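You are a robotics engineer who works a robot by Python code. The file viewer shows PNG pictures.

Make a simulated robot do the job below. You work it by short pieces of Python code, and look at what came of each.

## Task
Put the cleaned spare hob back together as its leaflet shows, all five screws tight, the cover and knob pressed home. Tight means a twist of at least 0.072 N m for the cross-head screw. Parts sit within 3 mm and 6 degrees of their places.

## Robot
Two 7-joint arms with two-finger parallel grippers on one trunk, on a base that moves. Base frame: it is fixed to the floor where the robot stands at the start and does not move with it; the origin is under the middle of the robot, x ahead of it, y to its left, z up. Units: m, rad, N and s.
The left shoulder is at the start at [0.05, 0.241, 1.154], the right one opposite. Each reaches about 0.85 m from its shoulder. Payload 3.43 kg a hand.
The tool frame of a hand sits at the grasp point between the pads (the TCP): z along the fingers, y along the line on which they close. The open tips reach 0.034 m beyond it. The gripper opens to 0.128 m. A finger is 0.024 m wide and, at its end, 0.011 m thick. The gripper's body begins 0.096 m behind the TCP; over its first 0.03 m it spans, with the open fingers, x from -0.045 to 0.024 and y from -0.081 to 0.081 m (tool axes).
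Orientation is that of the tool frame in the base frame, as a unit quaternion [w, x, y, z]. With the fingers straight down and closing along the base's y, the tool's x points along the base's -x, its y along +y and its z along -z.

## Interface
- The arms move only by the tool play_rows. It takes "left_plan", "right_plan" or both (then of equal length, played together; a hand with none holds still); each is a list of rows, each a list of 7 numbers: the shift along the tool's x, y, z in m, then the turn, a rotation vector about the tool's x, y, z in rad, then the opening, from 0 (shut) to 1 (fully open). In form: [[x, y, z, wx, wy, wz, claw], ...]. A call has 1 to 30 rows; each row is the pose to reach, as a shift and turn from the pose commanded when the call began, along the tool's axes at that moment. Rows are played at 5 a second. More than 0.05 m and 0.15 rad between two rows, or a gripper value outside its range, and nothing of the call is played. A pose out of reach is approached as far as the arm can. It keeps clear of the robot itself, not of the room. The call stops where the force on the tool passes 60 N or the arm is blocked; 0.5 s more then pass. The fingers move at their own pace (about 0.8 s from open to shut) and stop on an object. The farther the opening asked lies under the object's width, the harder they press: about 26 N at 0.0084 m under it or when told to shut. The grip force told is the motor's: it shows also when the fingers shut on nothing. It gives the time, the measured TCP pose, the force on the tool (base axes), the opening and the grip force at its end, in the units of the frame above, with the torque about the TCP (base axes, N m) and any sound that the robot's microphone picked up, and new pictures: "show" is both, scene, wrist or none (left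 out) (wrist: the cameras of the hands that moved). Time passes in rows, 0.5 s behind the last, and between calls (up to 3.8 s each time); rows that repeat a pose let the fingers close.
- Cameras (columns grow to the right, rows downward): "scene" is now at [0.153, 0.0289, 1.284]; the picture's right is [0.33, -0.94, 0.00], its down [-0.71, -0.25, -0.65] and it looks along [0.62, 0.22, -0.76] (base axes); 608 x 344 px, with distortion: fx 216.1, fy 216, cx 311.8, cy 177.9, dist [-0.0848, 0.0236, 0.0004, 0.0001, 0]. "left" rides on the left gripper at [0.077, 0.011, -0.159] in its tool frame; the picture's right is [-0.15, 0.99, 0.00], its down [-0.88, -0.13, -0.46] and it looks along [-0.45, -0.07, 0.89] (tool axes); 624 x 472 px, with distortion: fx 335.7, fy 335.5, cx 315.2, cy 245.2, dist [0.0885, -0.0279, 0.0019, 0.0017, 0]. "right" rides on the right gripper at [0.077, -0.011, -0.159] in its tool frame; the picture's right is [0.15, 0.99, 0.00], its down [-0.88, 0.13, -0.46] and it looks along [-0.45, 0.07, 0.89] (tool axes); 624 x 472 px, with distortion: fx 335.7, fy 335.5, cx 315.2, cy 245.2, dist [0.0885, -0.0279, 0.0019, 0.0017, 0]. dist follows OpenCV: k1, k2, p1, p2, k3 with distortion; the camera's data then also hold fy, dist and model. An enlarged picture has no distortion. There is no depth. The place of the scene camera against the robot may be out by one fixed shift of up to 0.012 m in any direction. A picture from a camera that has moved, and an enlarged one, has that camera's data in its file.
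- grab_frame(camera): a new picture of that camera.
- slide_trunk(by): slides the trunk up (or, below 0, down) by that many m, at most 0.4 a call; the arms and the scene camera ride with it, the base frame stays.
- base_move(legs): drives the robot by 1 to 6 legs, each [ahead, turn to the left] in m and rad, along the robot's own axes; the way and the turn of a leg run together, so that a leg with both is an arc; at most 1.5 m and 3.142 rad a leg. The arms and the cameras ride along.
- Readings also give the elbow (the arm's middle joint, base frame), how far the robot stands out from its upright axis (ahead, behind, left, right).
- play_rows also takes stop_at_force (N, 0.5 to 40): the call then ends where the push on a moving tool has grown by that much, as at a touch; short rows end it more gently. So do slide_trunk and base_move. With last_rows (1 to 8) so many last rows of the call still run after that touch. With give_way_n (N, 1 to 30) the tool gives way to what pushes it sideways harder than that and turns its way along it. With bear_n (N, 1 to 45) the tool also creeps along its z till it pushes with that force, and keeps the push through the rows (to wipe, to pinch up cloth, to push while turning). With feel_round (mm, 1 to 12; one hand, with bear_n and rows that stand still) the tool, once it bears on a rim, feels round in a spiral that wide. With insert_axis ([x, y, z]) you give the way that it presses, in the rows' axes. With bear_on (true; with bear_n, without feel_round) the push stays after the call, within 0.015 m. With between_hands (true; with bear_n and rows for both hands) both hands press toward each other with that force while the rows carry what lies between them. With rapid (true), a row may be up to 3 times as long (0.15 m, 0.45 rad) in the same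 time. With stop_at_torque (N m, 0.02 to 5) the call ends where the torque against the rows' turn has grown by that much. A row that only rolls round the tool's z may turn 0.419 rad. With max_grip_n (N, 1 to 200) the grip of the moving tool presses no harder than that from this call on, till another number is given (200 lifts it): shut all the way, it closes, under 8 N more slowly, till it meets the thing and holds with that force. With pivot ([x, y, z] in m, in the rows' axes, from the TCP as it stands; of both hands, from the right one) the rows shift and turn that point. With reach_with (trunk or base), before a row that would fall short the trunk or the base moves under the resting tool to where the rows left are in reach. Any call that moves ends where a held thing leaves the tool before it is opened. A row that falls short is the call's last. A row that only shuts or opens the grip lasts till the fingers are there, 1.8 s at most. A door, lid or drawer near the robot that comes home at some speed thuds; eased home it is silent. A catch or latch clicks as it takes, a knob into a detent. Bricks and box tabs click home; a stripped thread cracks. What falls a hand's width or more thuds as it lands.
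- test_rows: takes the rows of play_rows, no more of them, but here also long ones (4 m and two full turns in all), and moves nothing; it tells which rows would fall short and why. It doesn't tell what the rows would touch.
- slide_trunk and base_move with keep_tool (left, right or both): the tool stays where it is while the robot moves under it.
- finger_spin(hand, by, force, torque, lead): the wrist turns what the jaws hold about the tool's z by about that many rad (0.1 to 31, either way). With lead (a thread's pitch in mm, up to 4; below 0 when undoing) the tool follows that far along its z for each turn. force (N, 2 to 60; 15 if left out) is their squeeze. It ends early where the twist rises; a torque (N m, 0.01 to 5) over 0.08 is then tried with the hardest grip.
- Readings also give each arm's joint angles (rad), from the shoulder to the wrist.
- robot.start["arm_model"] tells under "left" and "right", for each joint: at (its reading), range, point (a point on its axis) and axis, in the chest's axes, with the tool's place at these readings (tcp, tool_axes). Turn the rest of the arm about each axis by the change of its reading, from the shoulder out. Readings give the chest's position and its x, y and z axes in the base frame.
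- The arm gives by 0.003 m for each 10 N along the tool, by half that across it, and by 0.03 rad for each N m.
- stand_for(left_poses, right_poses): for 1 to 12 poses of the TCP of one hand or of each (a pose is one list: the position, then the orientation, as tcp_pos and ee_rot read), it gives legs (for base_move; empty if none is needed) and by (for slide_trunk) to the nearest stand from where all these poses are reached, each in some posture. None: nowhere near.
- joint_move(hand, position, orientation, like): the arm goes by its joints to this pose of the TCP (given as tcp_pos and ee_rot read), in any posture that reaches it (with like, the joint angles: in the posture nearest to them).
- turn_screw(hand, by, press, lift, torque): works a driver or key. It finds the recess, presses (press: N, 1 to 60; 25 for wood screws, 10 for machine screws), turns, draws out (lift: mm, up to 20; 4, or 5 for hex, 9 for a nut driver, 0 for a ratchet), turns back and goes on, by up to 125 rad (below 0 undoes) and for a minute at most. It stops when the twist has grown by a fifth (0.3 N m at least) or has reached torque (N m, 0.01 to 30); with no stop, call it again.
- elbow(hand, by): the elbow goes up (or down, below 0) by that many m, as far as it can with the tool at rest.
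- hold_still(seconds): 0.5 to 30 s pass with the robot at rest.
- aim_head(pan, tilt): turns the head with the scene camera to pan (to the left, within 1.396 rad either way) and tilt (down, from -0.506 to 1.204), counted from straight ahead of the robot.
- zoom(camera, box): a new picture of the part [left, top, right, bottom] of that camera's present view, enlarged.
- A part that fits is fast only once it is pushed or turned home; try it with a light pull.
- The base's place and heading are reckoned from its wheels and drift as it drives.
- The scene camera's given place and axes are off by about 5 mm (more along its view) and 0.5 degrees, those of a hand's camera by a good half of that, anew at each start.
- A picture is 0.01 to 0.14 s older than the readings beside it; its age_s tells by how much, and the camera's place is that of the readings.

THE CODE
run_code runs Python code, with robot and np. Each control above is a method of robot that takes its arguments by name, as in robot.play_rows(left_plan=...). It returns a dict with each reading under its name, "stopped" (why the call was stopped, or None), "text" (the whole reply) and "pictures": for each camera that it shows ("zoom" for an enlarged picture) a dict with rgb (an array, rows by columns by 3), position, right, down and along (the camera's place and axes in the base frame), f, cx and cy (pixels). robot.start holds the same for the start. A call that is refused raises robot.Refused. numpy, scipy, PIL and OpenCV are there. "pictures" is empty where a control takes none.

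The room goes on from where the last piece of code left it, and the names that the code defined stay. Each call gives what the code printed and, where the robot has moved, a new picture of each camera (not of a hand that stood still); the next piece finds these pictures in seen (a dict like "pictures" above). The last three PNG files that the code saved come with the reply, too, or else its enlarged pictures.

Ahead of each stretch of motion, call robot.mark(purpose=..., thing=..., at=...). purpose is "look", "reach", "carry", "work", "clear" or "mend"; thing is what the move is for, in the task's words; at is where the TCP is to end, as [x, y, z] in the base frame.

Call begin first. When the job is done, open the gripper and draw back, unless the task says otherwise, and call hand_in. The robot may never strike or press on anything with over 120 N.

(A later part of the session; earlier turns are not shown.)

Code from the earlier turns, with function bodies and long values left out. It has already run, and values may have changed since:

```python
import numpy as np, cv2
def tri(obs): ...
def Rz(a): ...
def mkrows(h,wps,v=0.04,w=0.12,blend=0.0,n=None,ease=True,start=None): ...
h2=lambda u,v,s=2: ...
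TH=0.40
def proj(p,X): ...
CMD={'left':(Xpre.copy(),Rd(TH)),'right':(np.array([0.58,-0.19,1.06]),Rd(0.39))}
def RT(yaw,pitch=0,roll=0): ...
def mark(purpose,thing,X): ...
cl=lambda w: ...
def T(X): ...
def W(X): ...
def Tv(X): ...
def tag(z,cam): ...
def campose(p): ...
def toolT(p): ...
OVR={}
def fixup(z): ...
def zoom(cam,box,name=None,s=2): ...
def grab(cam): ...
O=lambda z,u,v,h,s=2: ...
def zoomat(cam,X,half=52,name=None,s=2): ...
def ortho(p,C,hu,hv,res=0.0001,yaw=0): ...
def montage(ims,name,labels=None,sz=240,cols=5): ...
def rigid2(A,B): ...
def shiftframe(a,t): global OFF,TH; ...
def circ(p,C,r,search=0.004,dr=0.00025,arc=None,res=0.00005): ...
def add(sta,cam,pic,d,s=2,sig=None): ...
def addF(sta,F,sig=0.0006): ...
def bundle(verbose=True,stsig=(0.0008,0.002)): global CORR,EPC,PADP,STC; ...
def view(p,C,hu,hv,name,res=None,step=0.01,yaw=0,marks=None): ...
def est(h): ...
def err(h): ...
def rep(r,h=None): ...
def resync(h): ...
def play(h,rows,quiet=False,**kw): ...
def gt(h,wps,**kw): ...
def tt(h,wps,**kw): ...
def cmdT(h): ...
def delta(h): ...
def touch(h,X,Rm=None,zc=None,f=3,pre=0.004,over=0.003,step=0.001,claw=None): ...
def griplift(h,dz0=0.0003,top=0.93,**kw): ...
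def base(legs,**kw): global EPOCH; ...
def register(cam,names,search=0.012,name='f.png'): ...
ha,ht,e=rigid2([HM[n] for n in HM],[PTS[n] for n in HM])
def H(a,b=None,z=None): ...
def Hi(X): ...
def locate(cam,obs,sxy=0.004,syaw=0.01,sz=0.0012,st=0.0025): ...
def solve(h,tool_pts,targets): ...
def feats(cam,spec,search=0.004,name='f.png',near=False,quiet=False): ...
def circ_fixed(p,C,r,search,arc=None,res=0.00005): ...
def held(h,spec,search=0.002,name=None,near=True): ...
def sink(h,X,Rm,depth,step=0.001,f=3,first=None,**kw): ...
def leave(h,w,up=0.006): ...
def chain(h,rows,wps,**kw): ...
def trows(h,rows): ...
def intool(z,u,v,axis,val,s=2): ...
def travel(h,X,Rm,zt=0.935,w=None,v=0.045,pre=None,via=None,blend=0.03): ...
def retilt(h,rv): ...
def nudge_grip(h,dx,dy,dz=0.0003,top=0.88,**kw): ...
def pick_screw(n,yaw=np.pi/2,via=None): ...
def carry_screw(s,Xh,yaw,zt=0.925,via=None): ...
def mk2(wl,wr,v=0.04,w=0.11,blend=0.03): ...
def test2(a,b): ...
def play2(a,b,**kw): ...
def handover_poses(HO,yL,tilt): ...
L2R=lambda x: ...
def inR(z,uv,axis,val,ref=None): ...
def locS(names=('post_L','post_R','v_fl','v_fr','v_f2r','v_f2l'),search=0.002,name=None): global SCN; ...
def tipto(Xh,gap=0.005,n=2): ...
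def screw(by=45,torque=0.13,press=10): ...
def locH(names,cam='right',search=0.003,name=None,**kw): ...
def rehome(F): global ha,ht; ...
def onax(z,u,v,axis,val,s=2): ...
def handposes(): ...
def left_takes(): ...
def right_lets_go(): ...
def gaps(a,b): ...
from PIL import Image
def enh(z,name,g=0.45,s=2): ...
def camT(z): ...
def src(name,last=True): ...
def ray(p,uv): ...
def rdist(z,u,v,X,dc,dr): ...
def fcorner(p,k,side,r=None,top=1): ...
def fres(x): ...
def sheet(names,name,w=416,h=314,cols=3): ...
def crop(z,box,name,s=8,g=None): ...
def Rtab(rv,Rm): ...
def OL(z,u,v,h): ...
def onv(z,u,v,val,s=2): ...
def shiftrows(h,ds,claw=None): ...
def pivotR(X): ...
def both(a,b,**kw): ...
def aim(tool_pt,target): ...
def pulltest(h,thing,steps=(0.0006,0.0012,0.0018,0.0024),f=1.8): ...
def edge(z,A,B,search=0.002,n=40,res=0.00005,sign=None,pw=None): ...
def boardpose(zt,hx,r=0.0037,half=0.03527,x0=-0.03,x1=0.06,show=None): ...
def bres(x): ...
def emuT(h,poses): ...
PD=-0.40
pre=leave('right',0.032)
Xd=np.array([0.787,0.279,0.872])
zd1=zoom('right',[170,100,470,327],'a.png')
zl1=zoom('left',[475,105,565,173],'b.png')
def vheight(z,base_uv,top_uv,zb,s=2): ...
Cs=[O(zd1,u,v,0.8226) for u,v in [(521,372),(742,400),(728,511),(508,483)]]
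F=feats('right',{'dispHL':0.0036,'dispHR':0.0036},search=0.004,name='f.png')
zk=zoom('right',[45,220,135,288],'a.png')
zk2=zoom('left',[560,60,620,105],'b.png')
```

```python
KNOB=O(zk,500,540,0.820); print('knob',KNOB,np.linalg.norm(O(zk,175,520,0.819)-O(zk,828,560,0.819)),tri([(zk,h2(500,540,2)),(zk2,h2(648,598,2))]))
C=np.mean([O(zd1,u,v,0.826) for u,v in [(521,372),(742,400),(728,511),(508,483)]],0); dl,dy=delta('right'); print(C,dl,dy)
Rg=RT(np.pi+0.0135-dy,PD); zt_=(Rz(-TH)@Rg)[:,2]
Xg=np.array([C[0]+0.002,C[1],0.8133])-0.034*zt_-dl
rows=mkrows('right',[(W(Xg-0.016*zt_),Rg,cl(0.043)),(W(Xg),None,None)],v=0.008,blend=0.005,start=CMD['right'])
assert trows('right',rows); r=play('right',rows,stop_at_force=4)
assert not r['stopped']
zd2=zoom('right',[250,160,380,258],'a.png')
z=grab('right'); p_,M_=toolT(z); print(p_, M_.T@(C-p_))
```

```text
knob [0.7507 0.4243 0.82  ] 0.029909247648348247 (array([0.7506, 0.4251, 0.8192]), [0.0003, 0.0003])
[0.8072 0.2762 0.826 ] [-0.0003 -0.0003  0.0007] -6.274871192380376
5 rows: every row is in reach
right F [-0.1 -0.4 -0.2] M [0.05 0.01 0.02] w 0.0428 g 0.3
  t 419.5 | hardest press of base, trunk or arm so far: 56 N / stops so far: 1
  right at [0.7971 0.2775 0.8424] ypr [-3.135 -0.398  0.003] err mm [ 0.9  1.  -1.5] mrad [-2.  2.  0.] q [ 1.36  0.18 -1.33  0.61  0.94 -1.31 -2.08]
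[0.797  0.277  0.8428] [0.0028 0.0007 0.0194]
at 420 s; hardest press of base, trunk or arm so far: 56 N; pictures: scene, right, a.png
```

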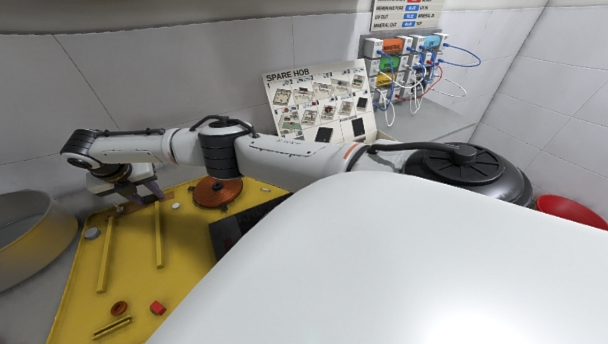

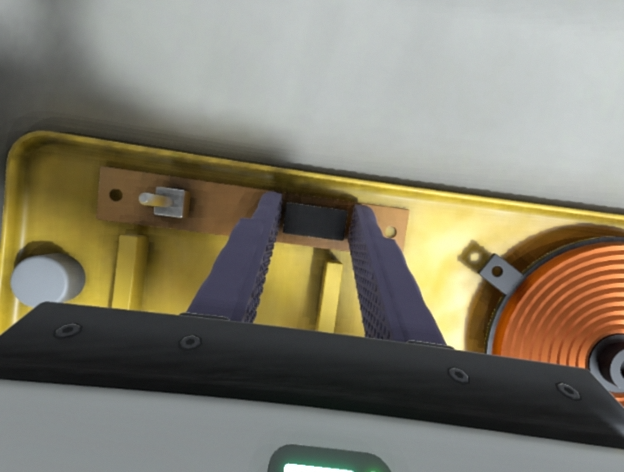

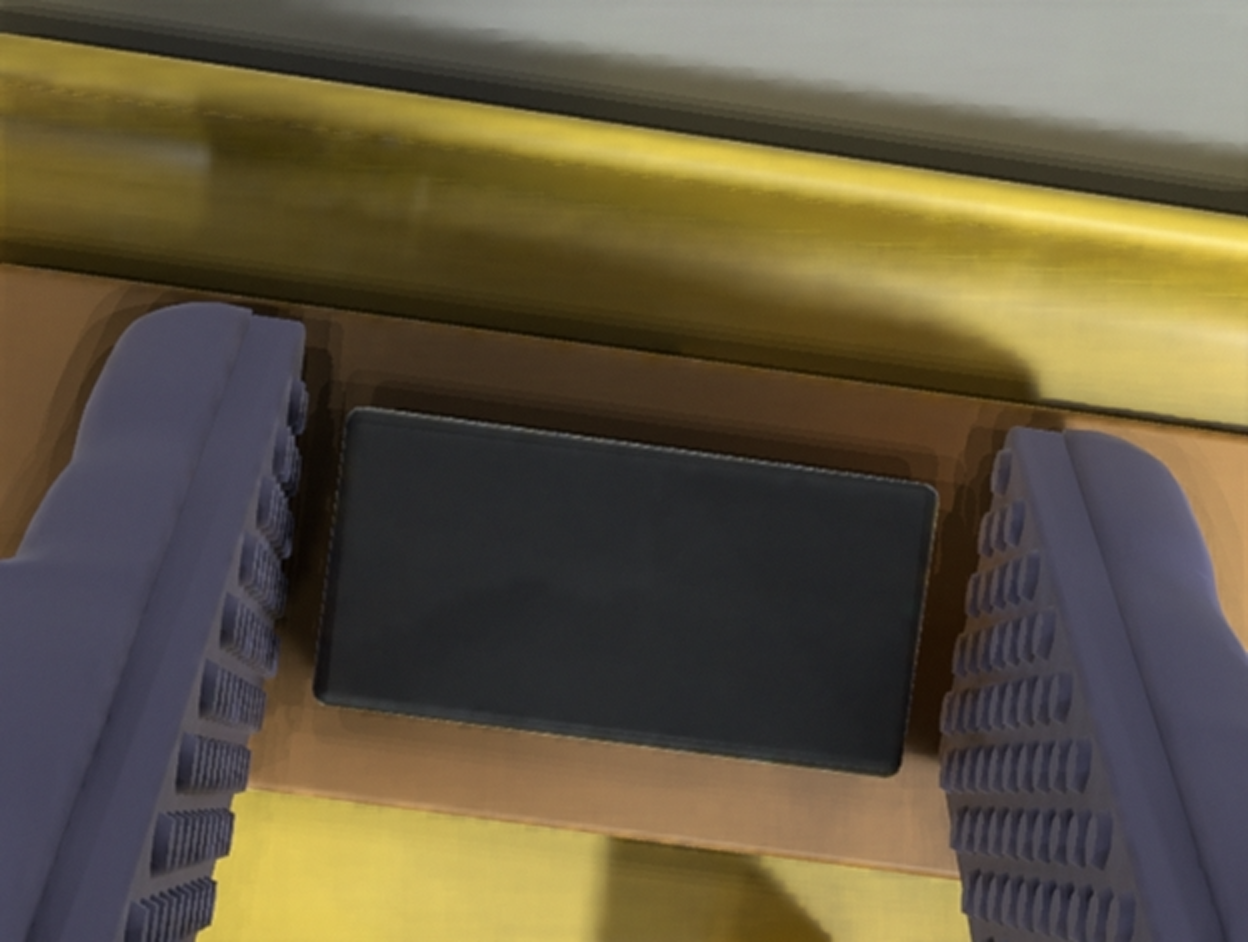

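```python
F=feats('right',{'dispHL':(F['dispHL'][2],0.0036),'dispHR':(np.array([0.8077,0.2262,0.8066]),0.0036)},search=0.003,name=None)
HD=[M_.T@(F[n][2]-p_) for n in F]; print(np.round(np.array(HD)*1000,2),np.linalg.norm(HD[0]-HD[1]))
mark('carry','display board',W(H(-0.20,0.035,0.87)))
r=nudge_grip('right',0,0.0003,dz=0.0008,top=0.875)
s=held('right',{'L':(HD[0],0.0036),'R':(HD[1],0.0036)},near=False,name='g.png',search=0.002)
zl1=zoom('left',[465,105,585,195],'b.png')
```

```text
dispHL     [0.8056 0.3977 0.8062] d=[0.26 0.89] r=3.47 q=8.1
  dispHR     [0.8077 0.2274 0.8066] d=[0.01 1.21] r=3.83 q=7.0
[[  -5.48 -120.79   37.09]
 [  -4.47   49.54   37.54]] 0.1703293823150419
right F [ 0.3  0.2 -0.6] M [-0.02 -0.02  0.03] w 0.035 g 25.6
  t 421.6 | hardest press of base, trunk or arm so far: 56 N / stops so far: 1
  right at [0.7965 0.2772 0.8735] ypr [-3.135 -0.397  0.001] err mm [ 0.3  1.  -1.5] mrad [-1.  3.  1.] q [ 1.41  0.2  -1.34  0.65  0.97 -1.36 -2.08]
{'L': [-5.12, -119.77, 37.25], 'R': [-4.42, 49.58, 37.56]}
at 422 s; hardest press of base, trunk or arm so far: 56 N; pictures: scene, right, g.png, b.png
```

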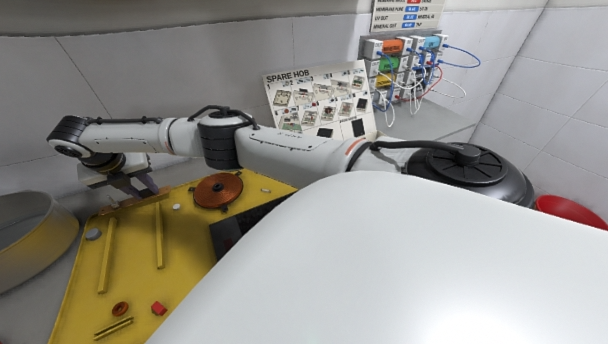

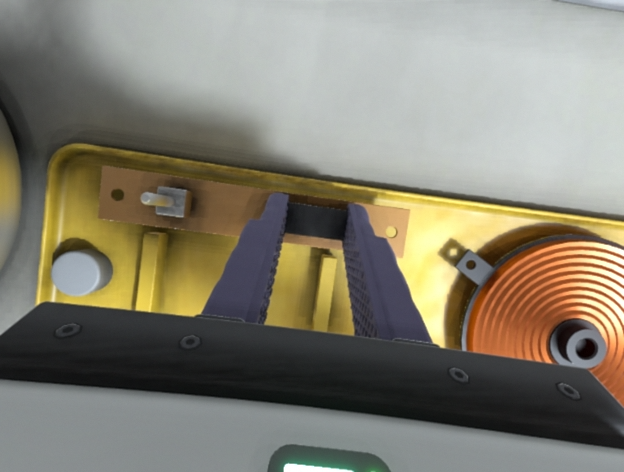

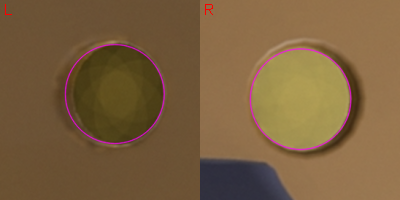

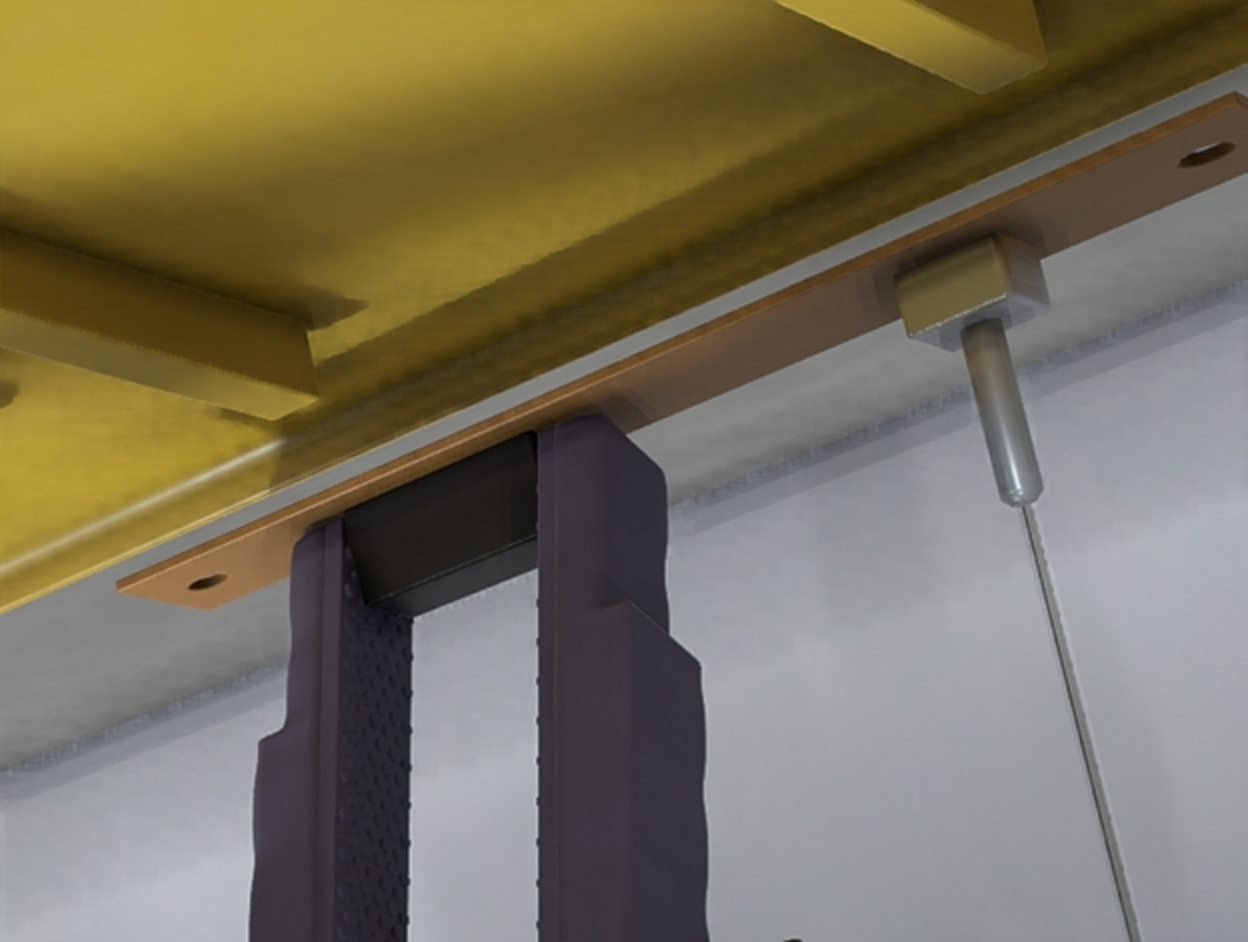

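```python
r=travel('right',H(-0.204,0.0356,0.889),RT(ha+0.004,PD),zt=0.935)
assert not r['stopped']
zd3=zoom('right',[70,130,250,266],'a.png'); zd4=zoom('right',[330,170,480,283],'b.png')
F=locH(['post_L','post_R','post_front'],name='f.png')
```

```text
29 rows: every row is in reach
right F [-0.3 -0.5 -0.6] M [-0.01  0.02 -0.03] w 0.035 g 26.0
  t 427.8 | hardest press of base, trunk or arm so far: 56 N / stops so far: 1
  right at [ 0.4708 -0.3842  0.8888] ypr [ 0.069 -0.402 -0.009] err mm [ 2.2  0.3 -0.2] mrad [-8.  1.  4.] q [ 1.14  2.2  -1.55  1.81  1.78 -1.6   0.1 ]
 post_front [4.8 0.7] DROP;
Traceback (most recent call last):
  File "code158", line 5, in <module>
    F=locH(['post_L','post_R','post_front'],name='f.png')
  File "code96", line 13, in locH
    _locate(cam,[(F[n][0],F[n][1],H(n)) for n in F],**kw)
    ~~~~~~~^^^^^^^^^^^^^^^^^^^^^^^^^^^^^^^^^^^^^^^^^^^^^^
  File "code58", line 16, in locate
    s=least_squares(f,np.zeros(6),x_scale=0.001,loss='soft_l1',f_scale=2); x=s.x
  File "code58", line 14, in f
    Q=Rot.from_rotvec(x[3:]).as_matrix()@Q0; P=P0+x[:3]+Q@c[:3]; Y=(Xs-P)@(Q@Rot.from_rotvec(c[3:]).as_matrix())
                                                                    ~~^~
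ValueError: operands could not be broadcast together with shapes (0,) (3,)
at 428 s; hardest press of base, trunk or arm so far: 56 N; pictures: scene, right, a.png, b.png, f.png
```

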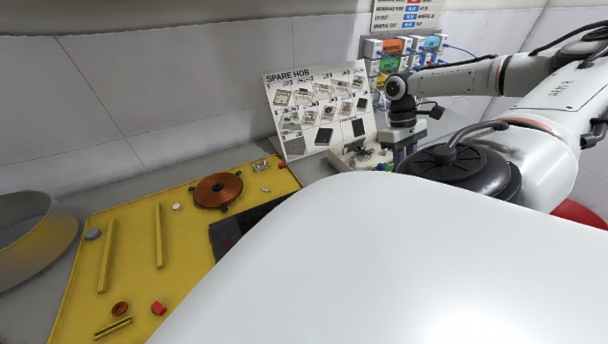

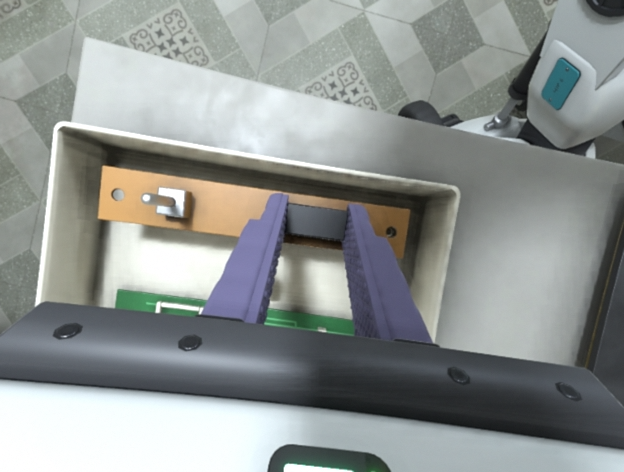

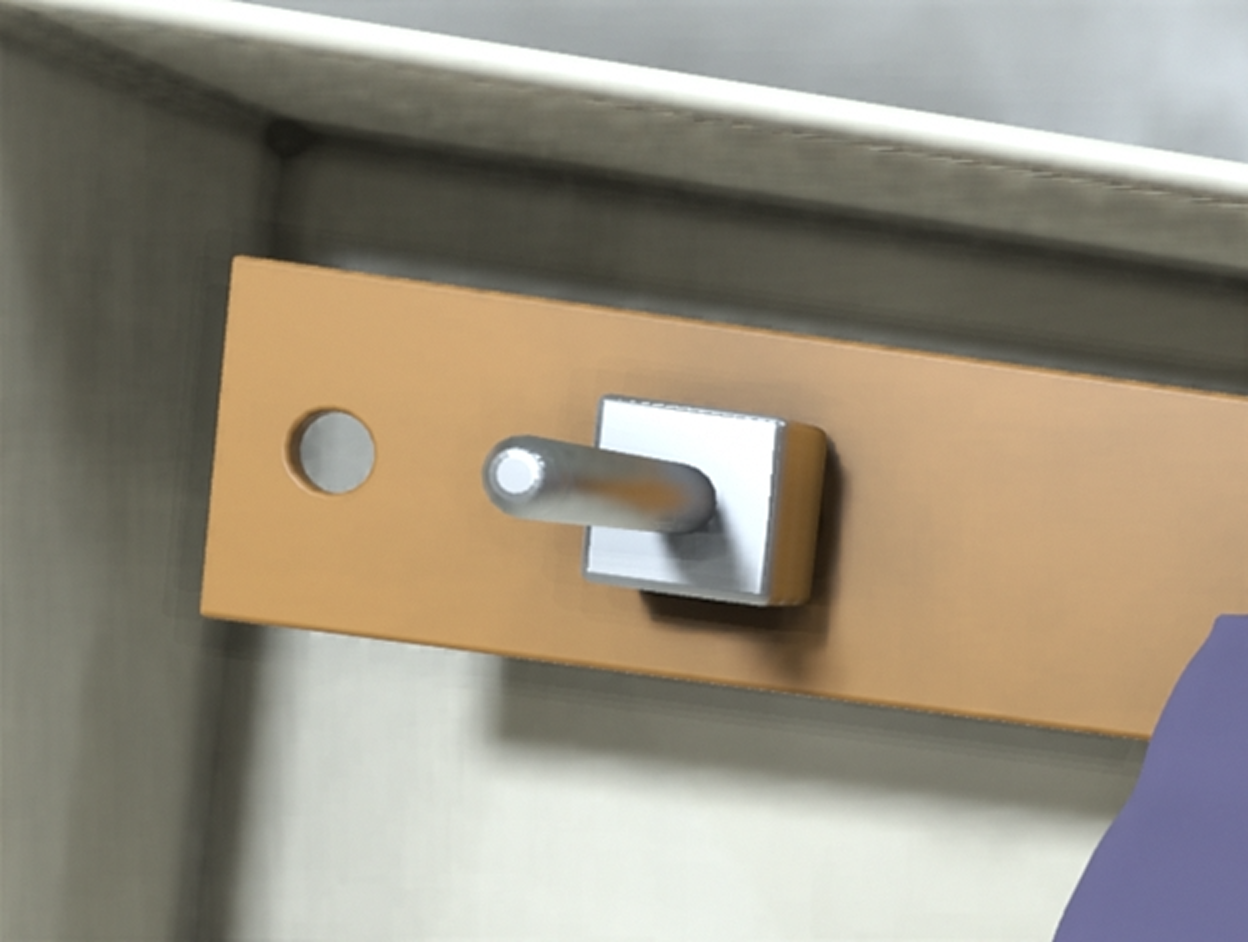

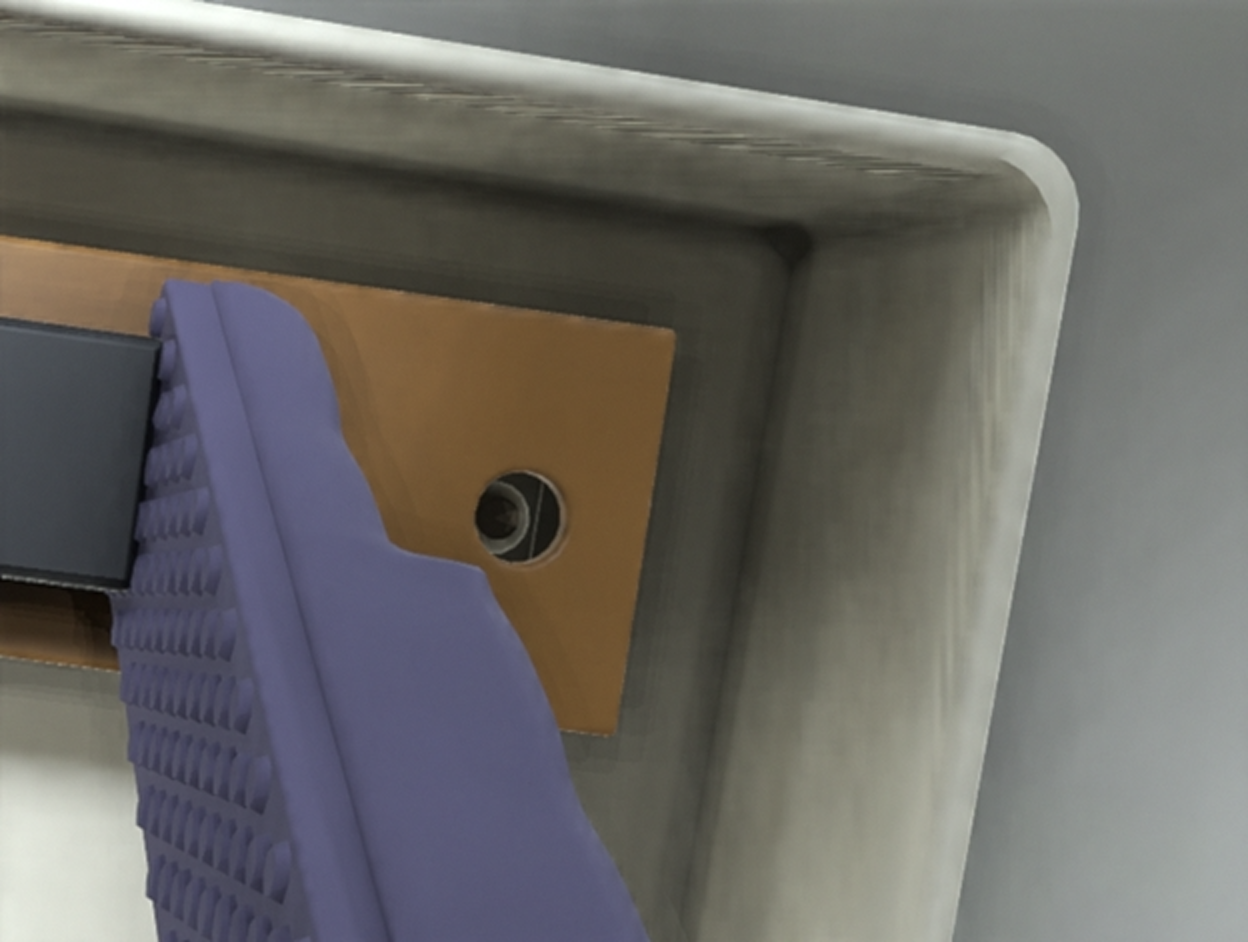

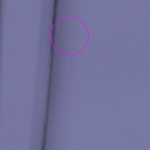

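```python
OVR.clear()
def rimfix(zr=0.8595,show=True):
    "housing's yaw and place from its front, left and right rim"
    zA_=zoomat('right',H(-0.243,-0.06,zr),half=110); zB_=zoomat('right',H(-0.243,0.07,zr),half=110); zC_=zoomat('right',H(-0.21,-0.117,zr),half=90); zD_=zoomat('right',H(-0.21,0.117,zr),half=90)
    e1=edge(zA_,H(-0.246,-0.105,zr),H(-0.246,-0.02,zr),search=0.003,sign=-1); e2=edge(zB_,H(-0.246,0.03,zr),H(-0.246,0.105,zr),search=0.003,sign=-1)
    e3=edge(zC_,H(-0.235,-0.1185,zr),H(-0.18,-0.1185,zr),search=0.003,sign=1); e4=edge(zD_,H(-0.235,0.1185,zr),H(-0.18,0.1185,zr),search=0.003,sign=-1)
    E=[[Hi(x) for x in e] for e in (e1,e2,e3,e4)]
    if show: print((np.array(E)[...,:2]*1000).round(2).tolist())
    return E
E=rimfix()
z=grab('right'); p_,M_=toolT(z); print(p_)
zp=zoomat('right',H('pinD_L'),half=22,name='a.png'); print(proj(zp,H('pinD_L'))*2)
for dz in (-0.001,0,0.001):
    zz=p_[2]-0.0372+dz; A=O(zd3,331,451,zz); B=O(zd4,521,517,zz); print(round(zz,4),Hi(A),Hi(B),np.linalg.norm(A-B), 'w',np.linalg.norm(O(zd3,234,256,zz)-O(zd3,201,613,zz)),np.linalg.norm(O(zd4,676,329,zz)-O(zd4,615,735,zz)))
print('pin',Hi(O(zd4,499,517,0.8418)))
```

```text
[[[-246.65, -105.0], [-246.52, -20.0]], [[-246.45, 30.0], [-246.37, 105.0]], [[-235.0, -117.84], [-180.0, -118.07]], [[-235.0, 121.17], [-180.0, 121.1]]]
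[ 0.471  -0.3841  0.8881]
[626.4469 470.4241]
0.8499 [-0.2104 -0.0858  0.8499] [-0.2126  0.0858  0.8499] 0.17164273598793037 w 0.03188367688293841 0.03205880930062537
0.8509 [-0.2104 -0.0853  0.8509] [-0.2126  0.0855  0.8509] 0.17085055559747464 w 0.031736524581636984 0.03191084871305297
0.8519 [-0.2104 -0.0848  0.8519] [-0.2126  0.0853  0.8519] 0.17005837520701877 w 0.031589372280335606 0.031762888125480504
pin [-0.2124  0.0862  0.8418]
at 428 s; hardest press of base, trunk or arm so far: 56 N; pictures: a.png
```

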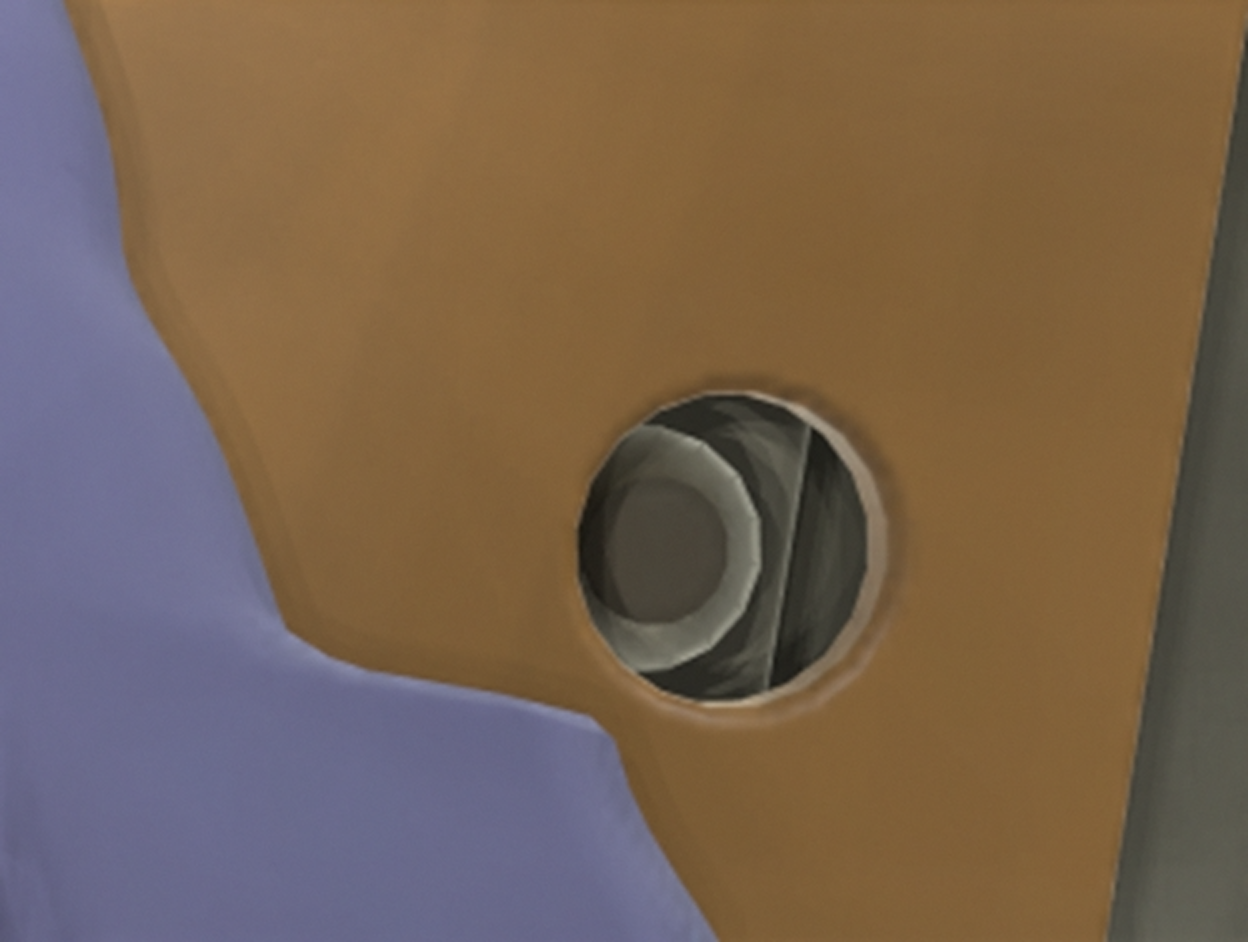

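```python
zz=0.8514; HD=[M_.T@(O(zd3,331,451,zz)-p_),M_.T@(O(zd4,521,517,zz)-p_)]; print(np.round(np.array(HD)*1000,2))
PL=O(zp,657,551,0.8418); yawh=ha-0.0013; PR=PL+Rz(yawh)@[0,-0.1704,0]; print(Hi(PL),Hi(PR))
X,Rm=solve('right',HD,[PR,PL]); Rm=Rtab([0.007,0,0],Rm); X=X+[0,-0.00025,0]
r=gt('right',[(X+[0,0,-0.002],Rm),(X+[0,0,-0.0055],None)],n=2,ease=False)
E=rimfix()
z=grab('right'); p_,M_=toolT(z); print(p_,[Hi(p_+M_@x) for x in HD])
zp=zoomat('right',H('pinD_L'),half=22,name='a.png'); zp2=zoomat('right',H('pinD_R'),half=28,name='b.png')
```

```text
[[  -5.6  -120.58   38.32]
 [  -4.46   49.86   37.62]]
[-0.2123  0.0862  0.8418] [-0.2125 -0.0842  0.8418]
  move mm [-0.47  0.68  0.  ] turn mrad -14.6 res [[0.0, -0.02], [-0.0, 0.02]] gap mm [np.float64(9.6), np.float64(9.6)]
right F [0.2 0.8 0.2] M [0.   0.   0.03] w 0.035 g 25.7
  t 428.5 | hardest press of base, trunk or arm so far: 56 N / stops so far: 1
  right at [ 0.468  -0.3843  0.8843] ypr [ 0.059 -0.405  0.005] err mm [-0.1 -0.2  0.8] mrad [-3.  5.  2.] q [ 1.14  2.2  -1.57  1.8   1.8  -1.58  0.11]
[[[-248.76, -105.0], [-248.65, -20.0]], [[-248.55, 30.0], [-248.48, 105.0]], [[-235.0, -120.14], [-180.0, -120.37]], [[-235.0, 120.1], [-180.0, 120.1]]]
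[ 0.4675 -0.3846  0.8844] [array([-0.2161, -0.0847,  0.8464]), array([-0.2154,  0.0857,  0.8483])]
at 429 s; hardest press of base, trunk or arm so far: 56 N; pictures: scene, right, a.png, b.png
```

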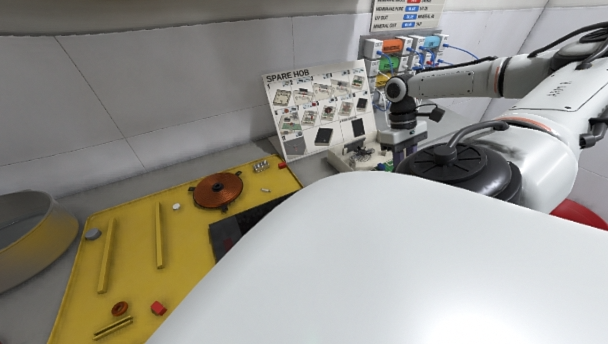

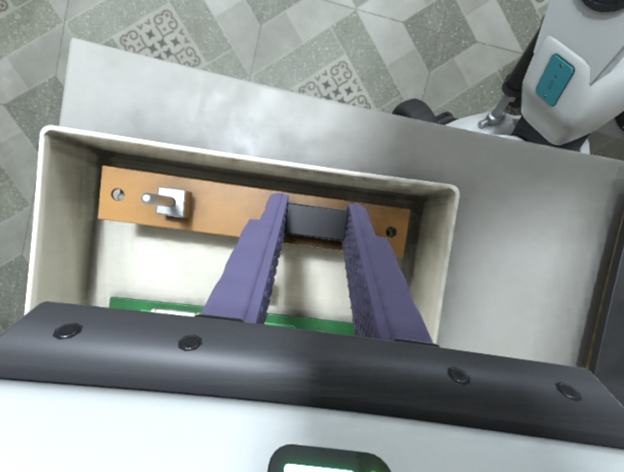

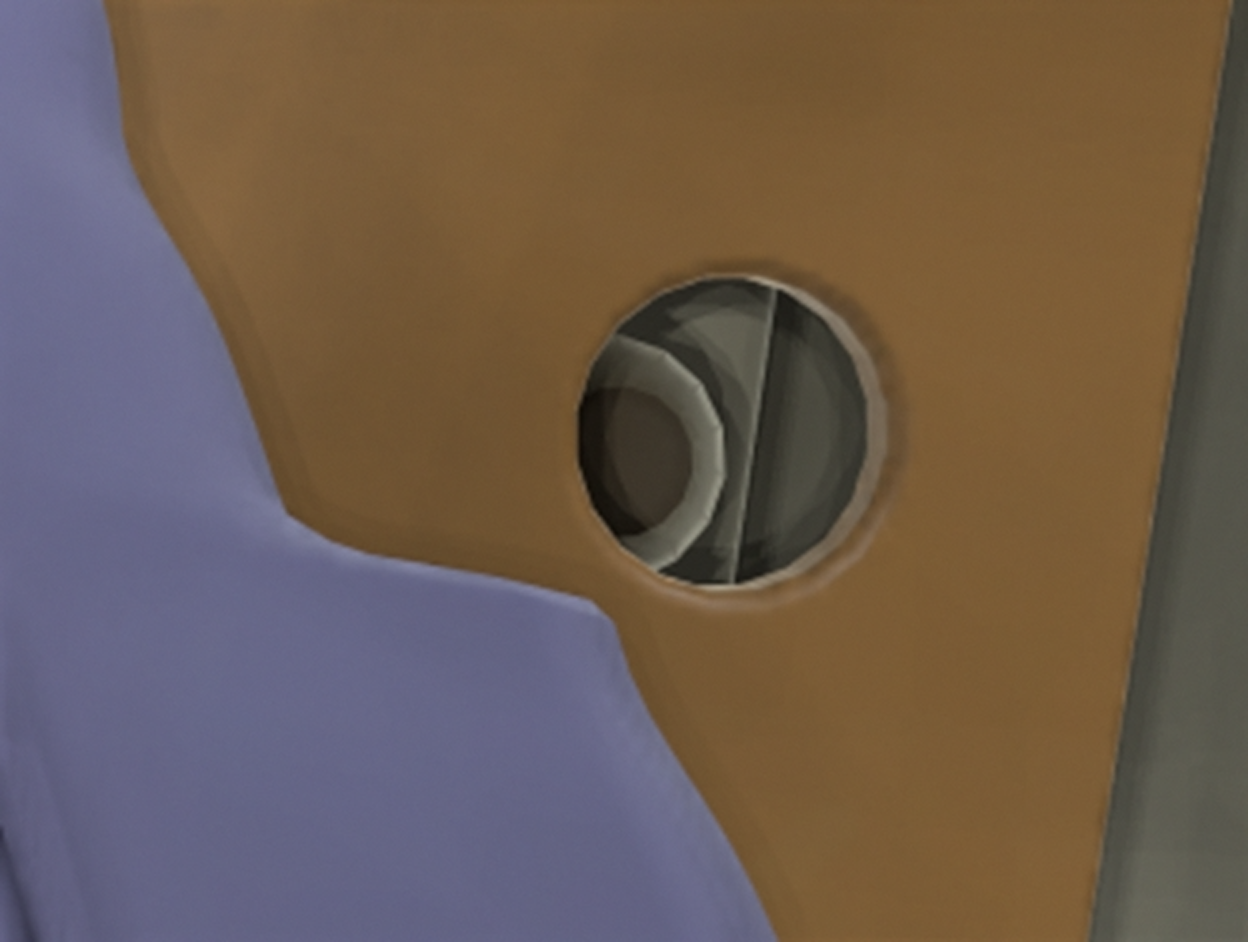

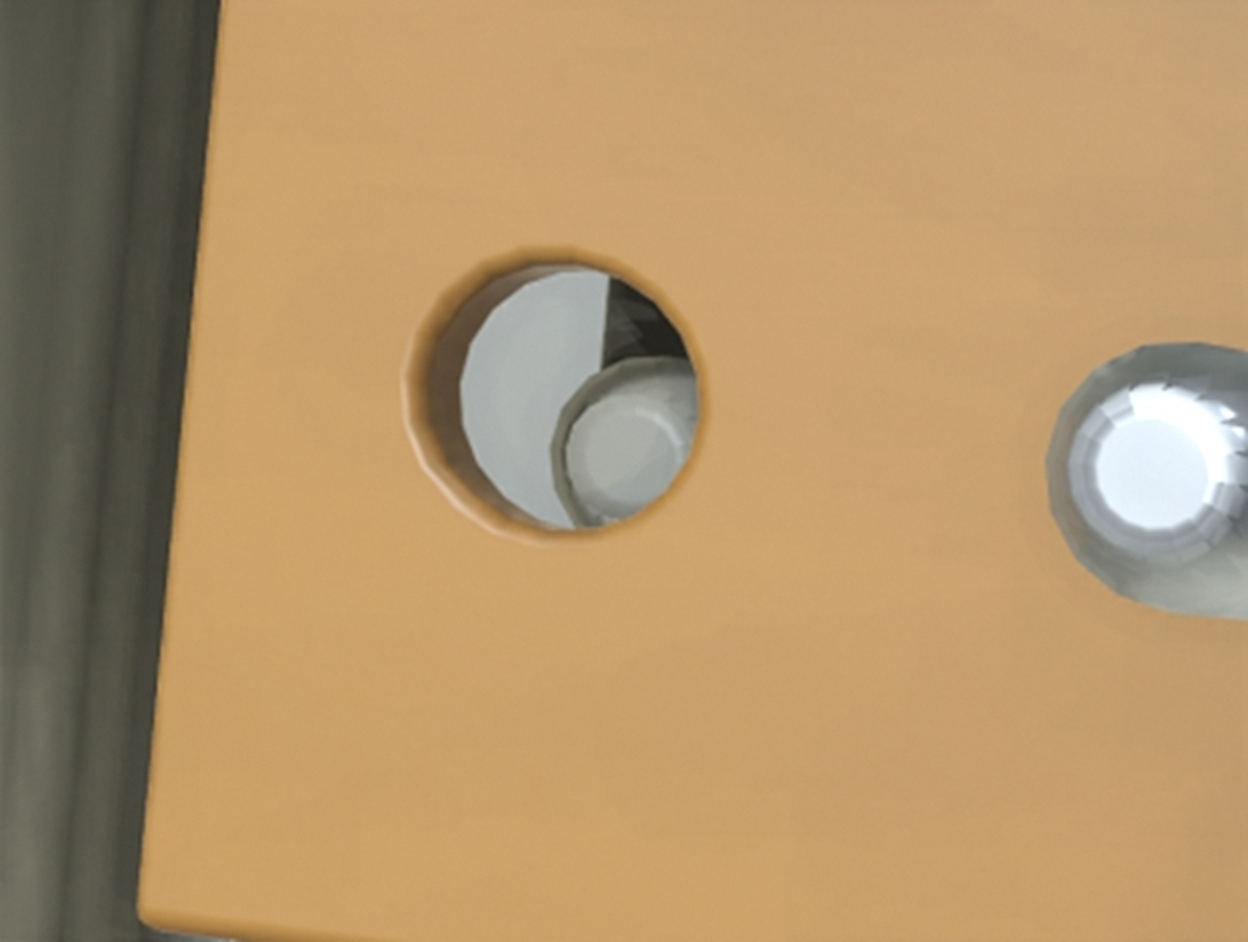

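```python
HD=[intool(zp2,557,395,0,0)*0+M_.T@(O(zp2,557,395,0.8474)-p_),M_.T@(O(zp,735,433,0.8483)-p_)]; print(np.round(np.array(HD)*1000,2),np.linalg.norm(HD[0]-HD[1]))
PL=O(zp,620,460,0.8418); PR=O(zp2,624,458,0.8418); print(Hi(PL),Hi(PR))
X,Rm=solve('right',HD,[PR,PL])
r=sink('right',X,Rm,0.017,f=3,first=[0.001,0.002,0.0035,0.005,0.007,0.009,0.011])
z=grab('right'); p_,M_=toolT(z); print([Hi(p_+M_@x) for x in HD])
zd3=zoom('right',[70,130,250,266],'a.png'); zd4=zoom('right',[330,170,480,283],'b.png')
```

```text
[[  -5.26 -120.13   37.38]
 [  -4.51   49.91   37.57]] 0.17003962270003078
[-0.2143  0.085   0.8418] [-0.2146 -0.0851  0.8418]
  move mm [ 1.15 -0.71  0.  ] turn mrad 3.0 res [[-0.0, 0.04], [0.0, -0.04]] gap mm [np.float64(5.6), np.float64(6.5)]
right F [-0.8  0.2  1.2] M [-0.05  0.    0.04] w 0.035 g 25.9
  t 431.3 | hardest press of base, trunk or arm so far: 56 N / stops so far: 1 / stopped in row 12 (right hand): the force on the tool changed by as much as was asked; the commanded pose now lies on the row's line, as far along as the tool got
  right at [ 0.4708 -0.3843  0.8713] ypr [ 0.058 -0.404  0.002] err mm [1.5 0.4 0. ] mrad [-6.  4. -0.] q [ 1.14  2.18 -1.6   1.79  1.78 -1.55  0.11]
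  sank to 0.8713
[array([-0.2125, -0.0848,  0.8344]), array([-0.2122,  0.0853,  0.8348])]
at 431 s; hardest press of base, trunk or arm so far: 56 N; pictures: scene, right, a.png, b.png
```

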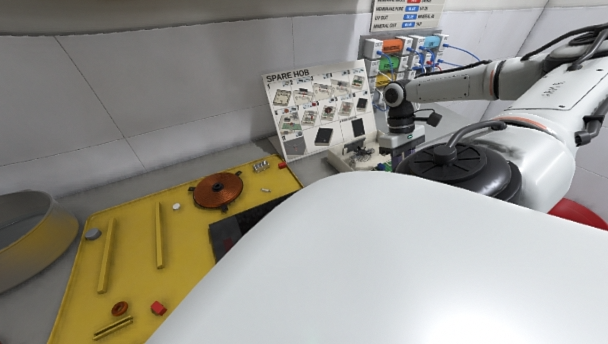

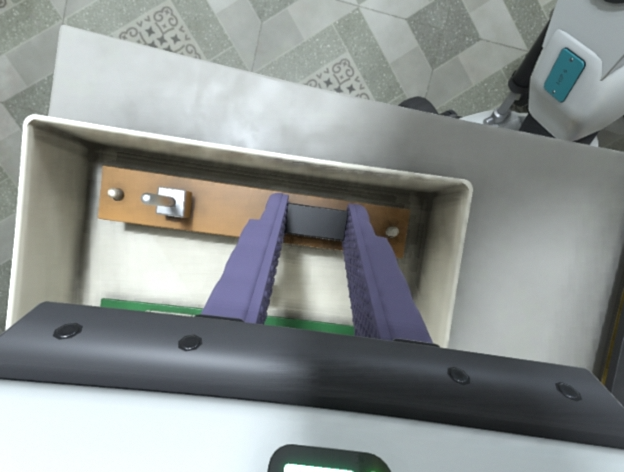

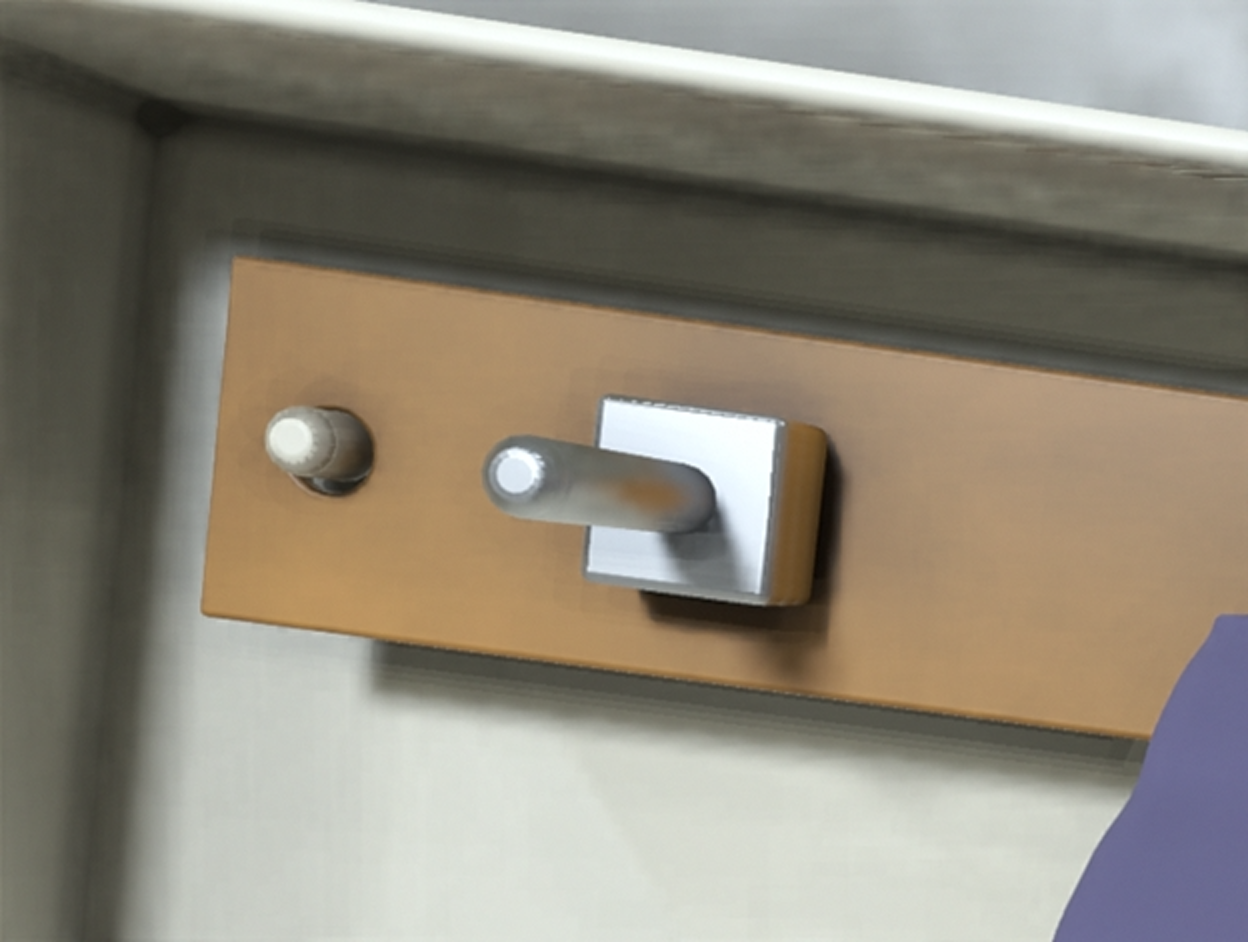

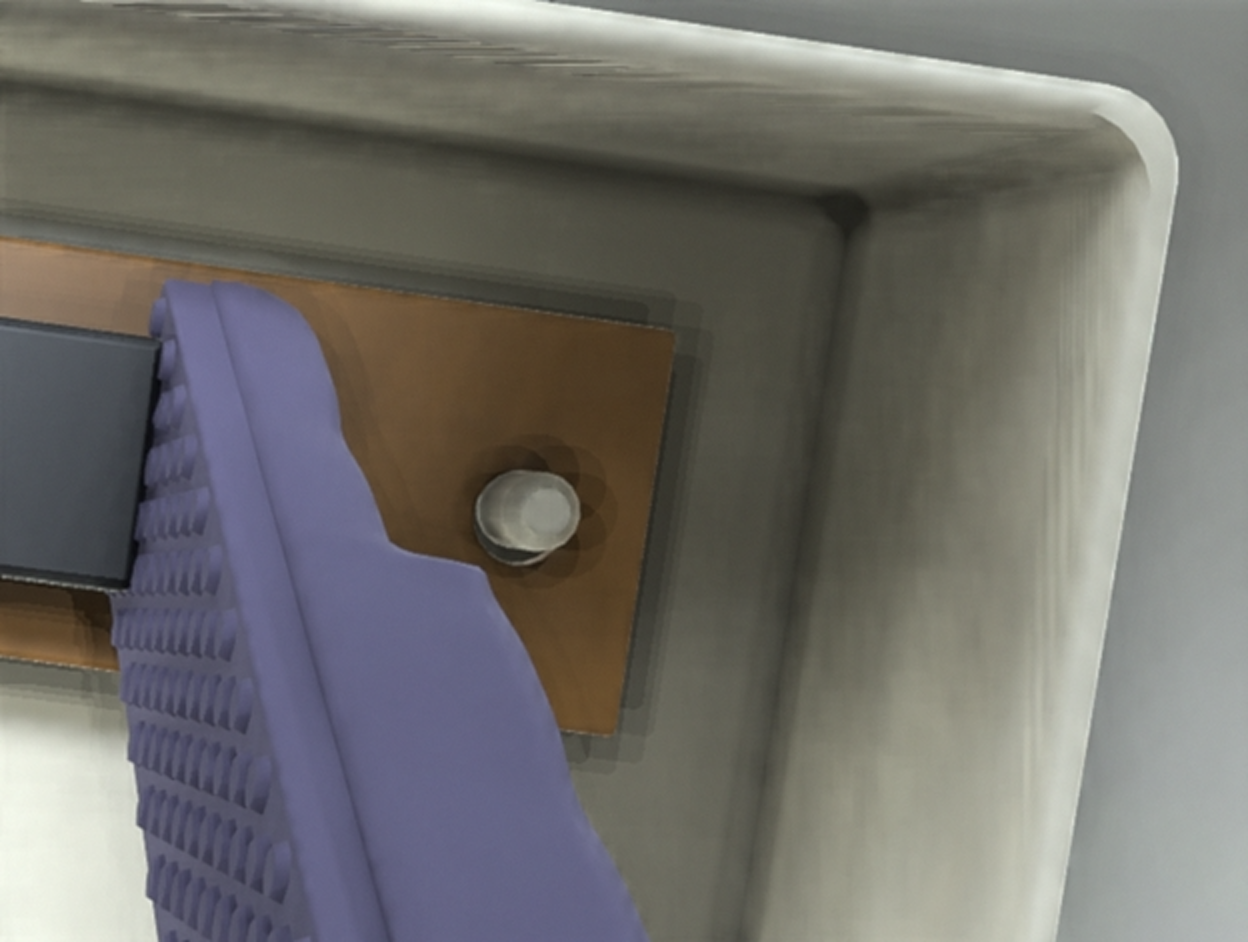

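```python
print('shaft',Hi(O(zd3,518,471,0.877)))
zz1=zoom('scene',[290,70,372,116],'a.png'); zz2=zoom('scene',[270,100,345,143],'b.png'); zz3=zoom('scene',[300,98,378,152],'c.png')
```

```text
shaft [-0.2126 -0.0501  0.877 ]
at 431 s; hardest press of base, trunk or arm so far: 56 N; pictures: a.png, b.png, c.png
```

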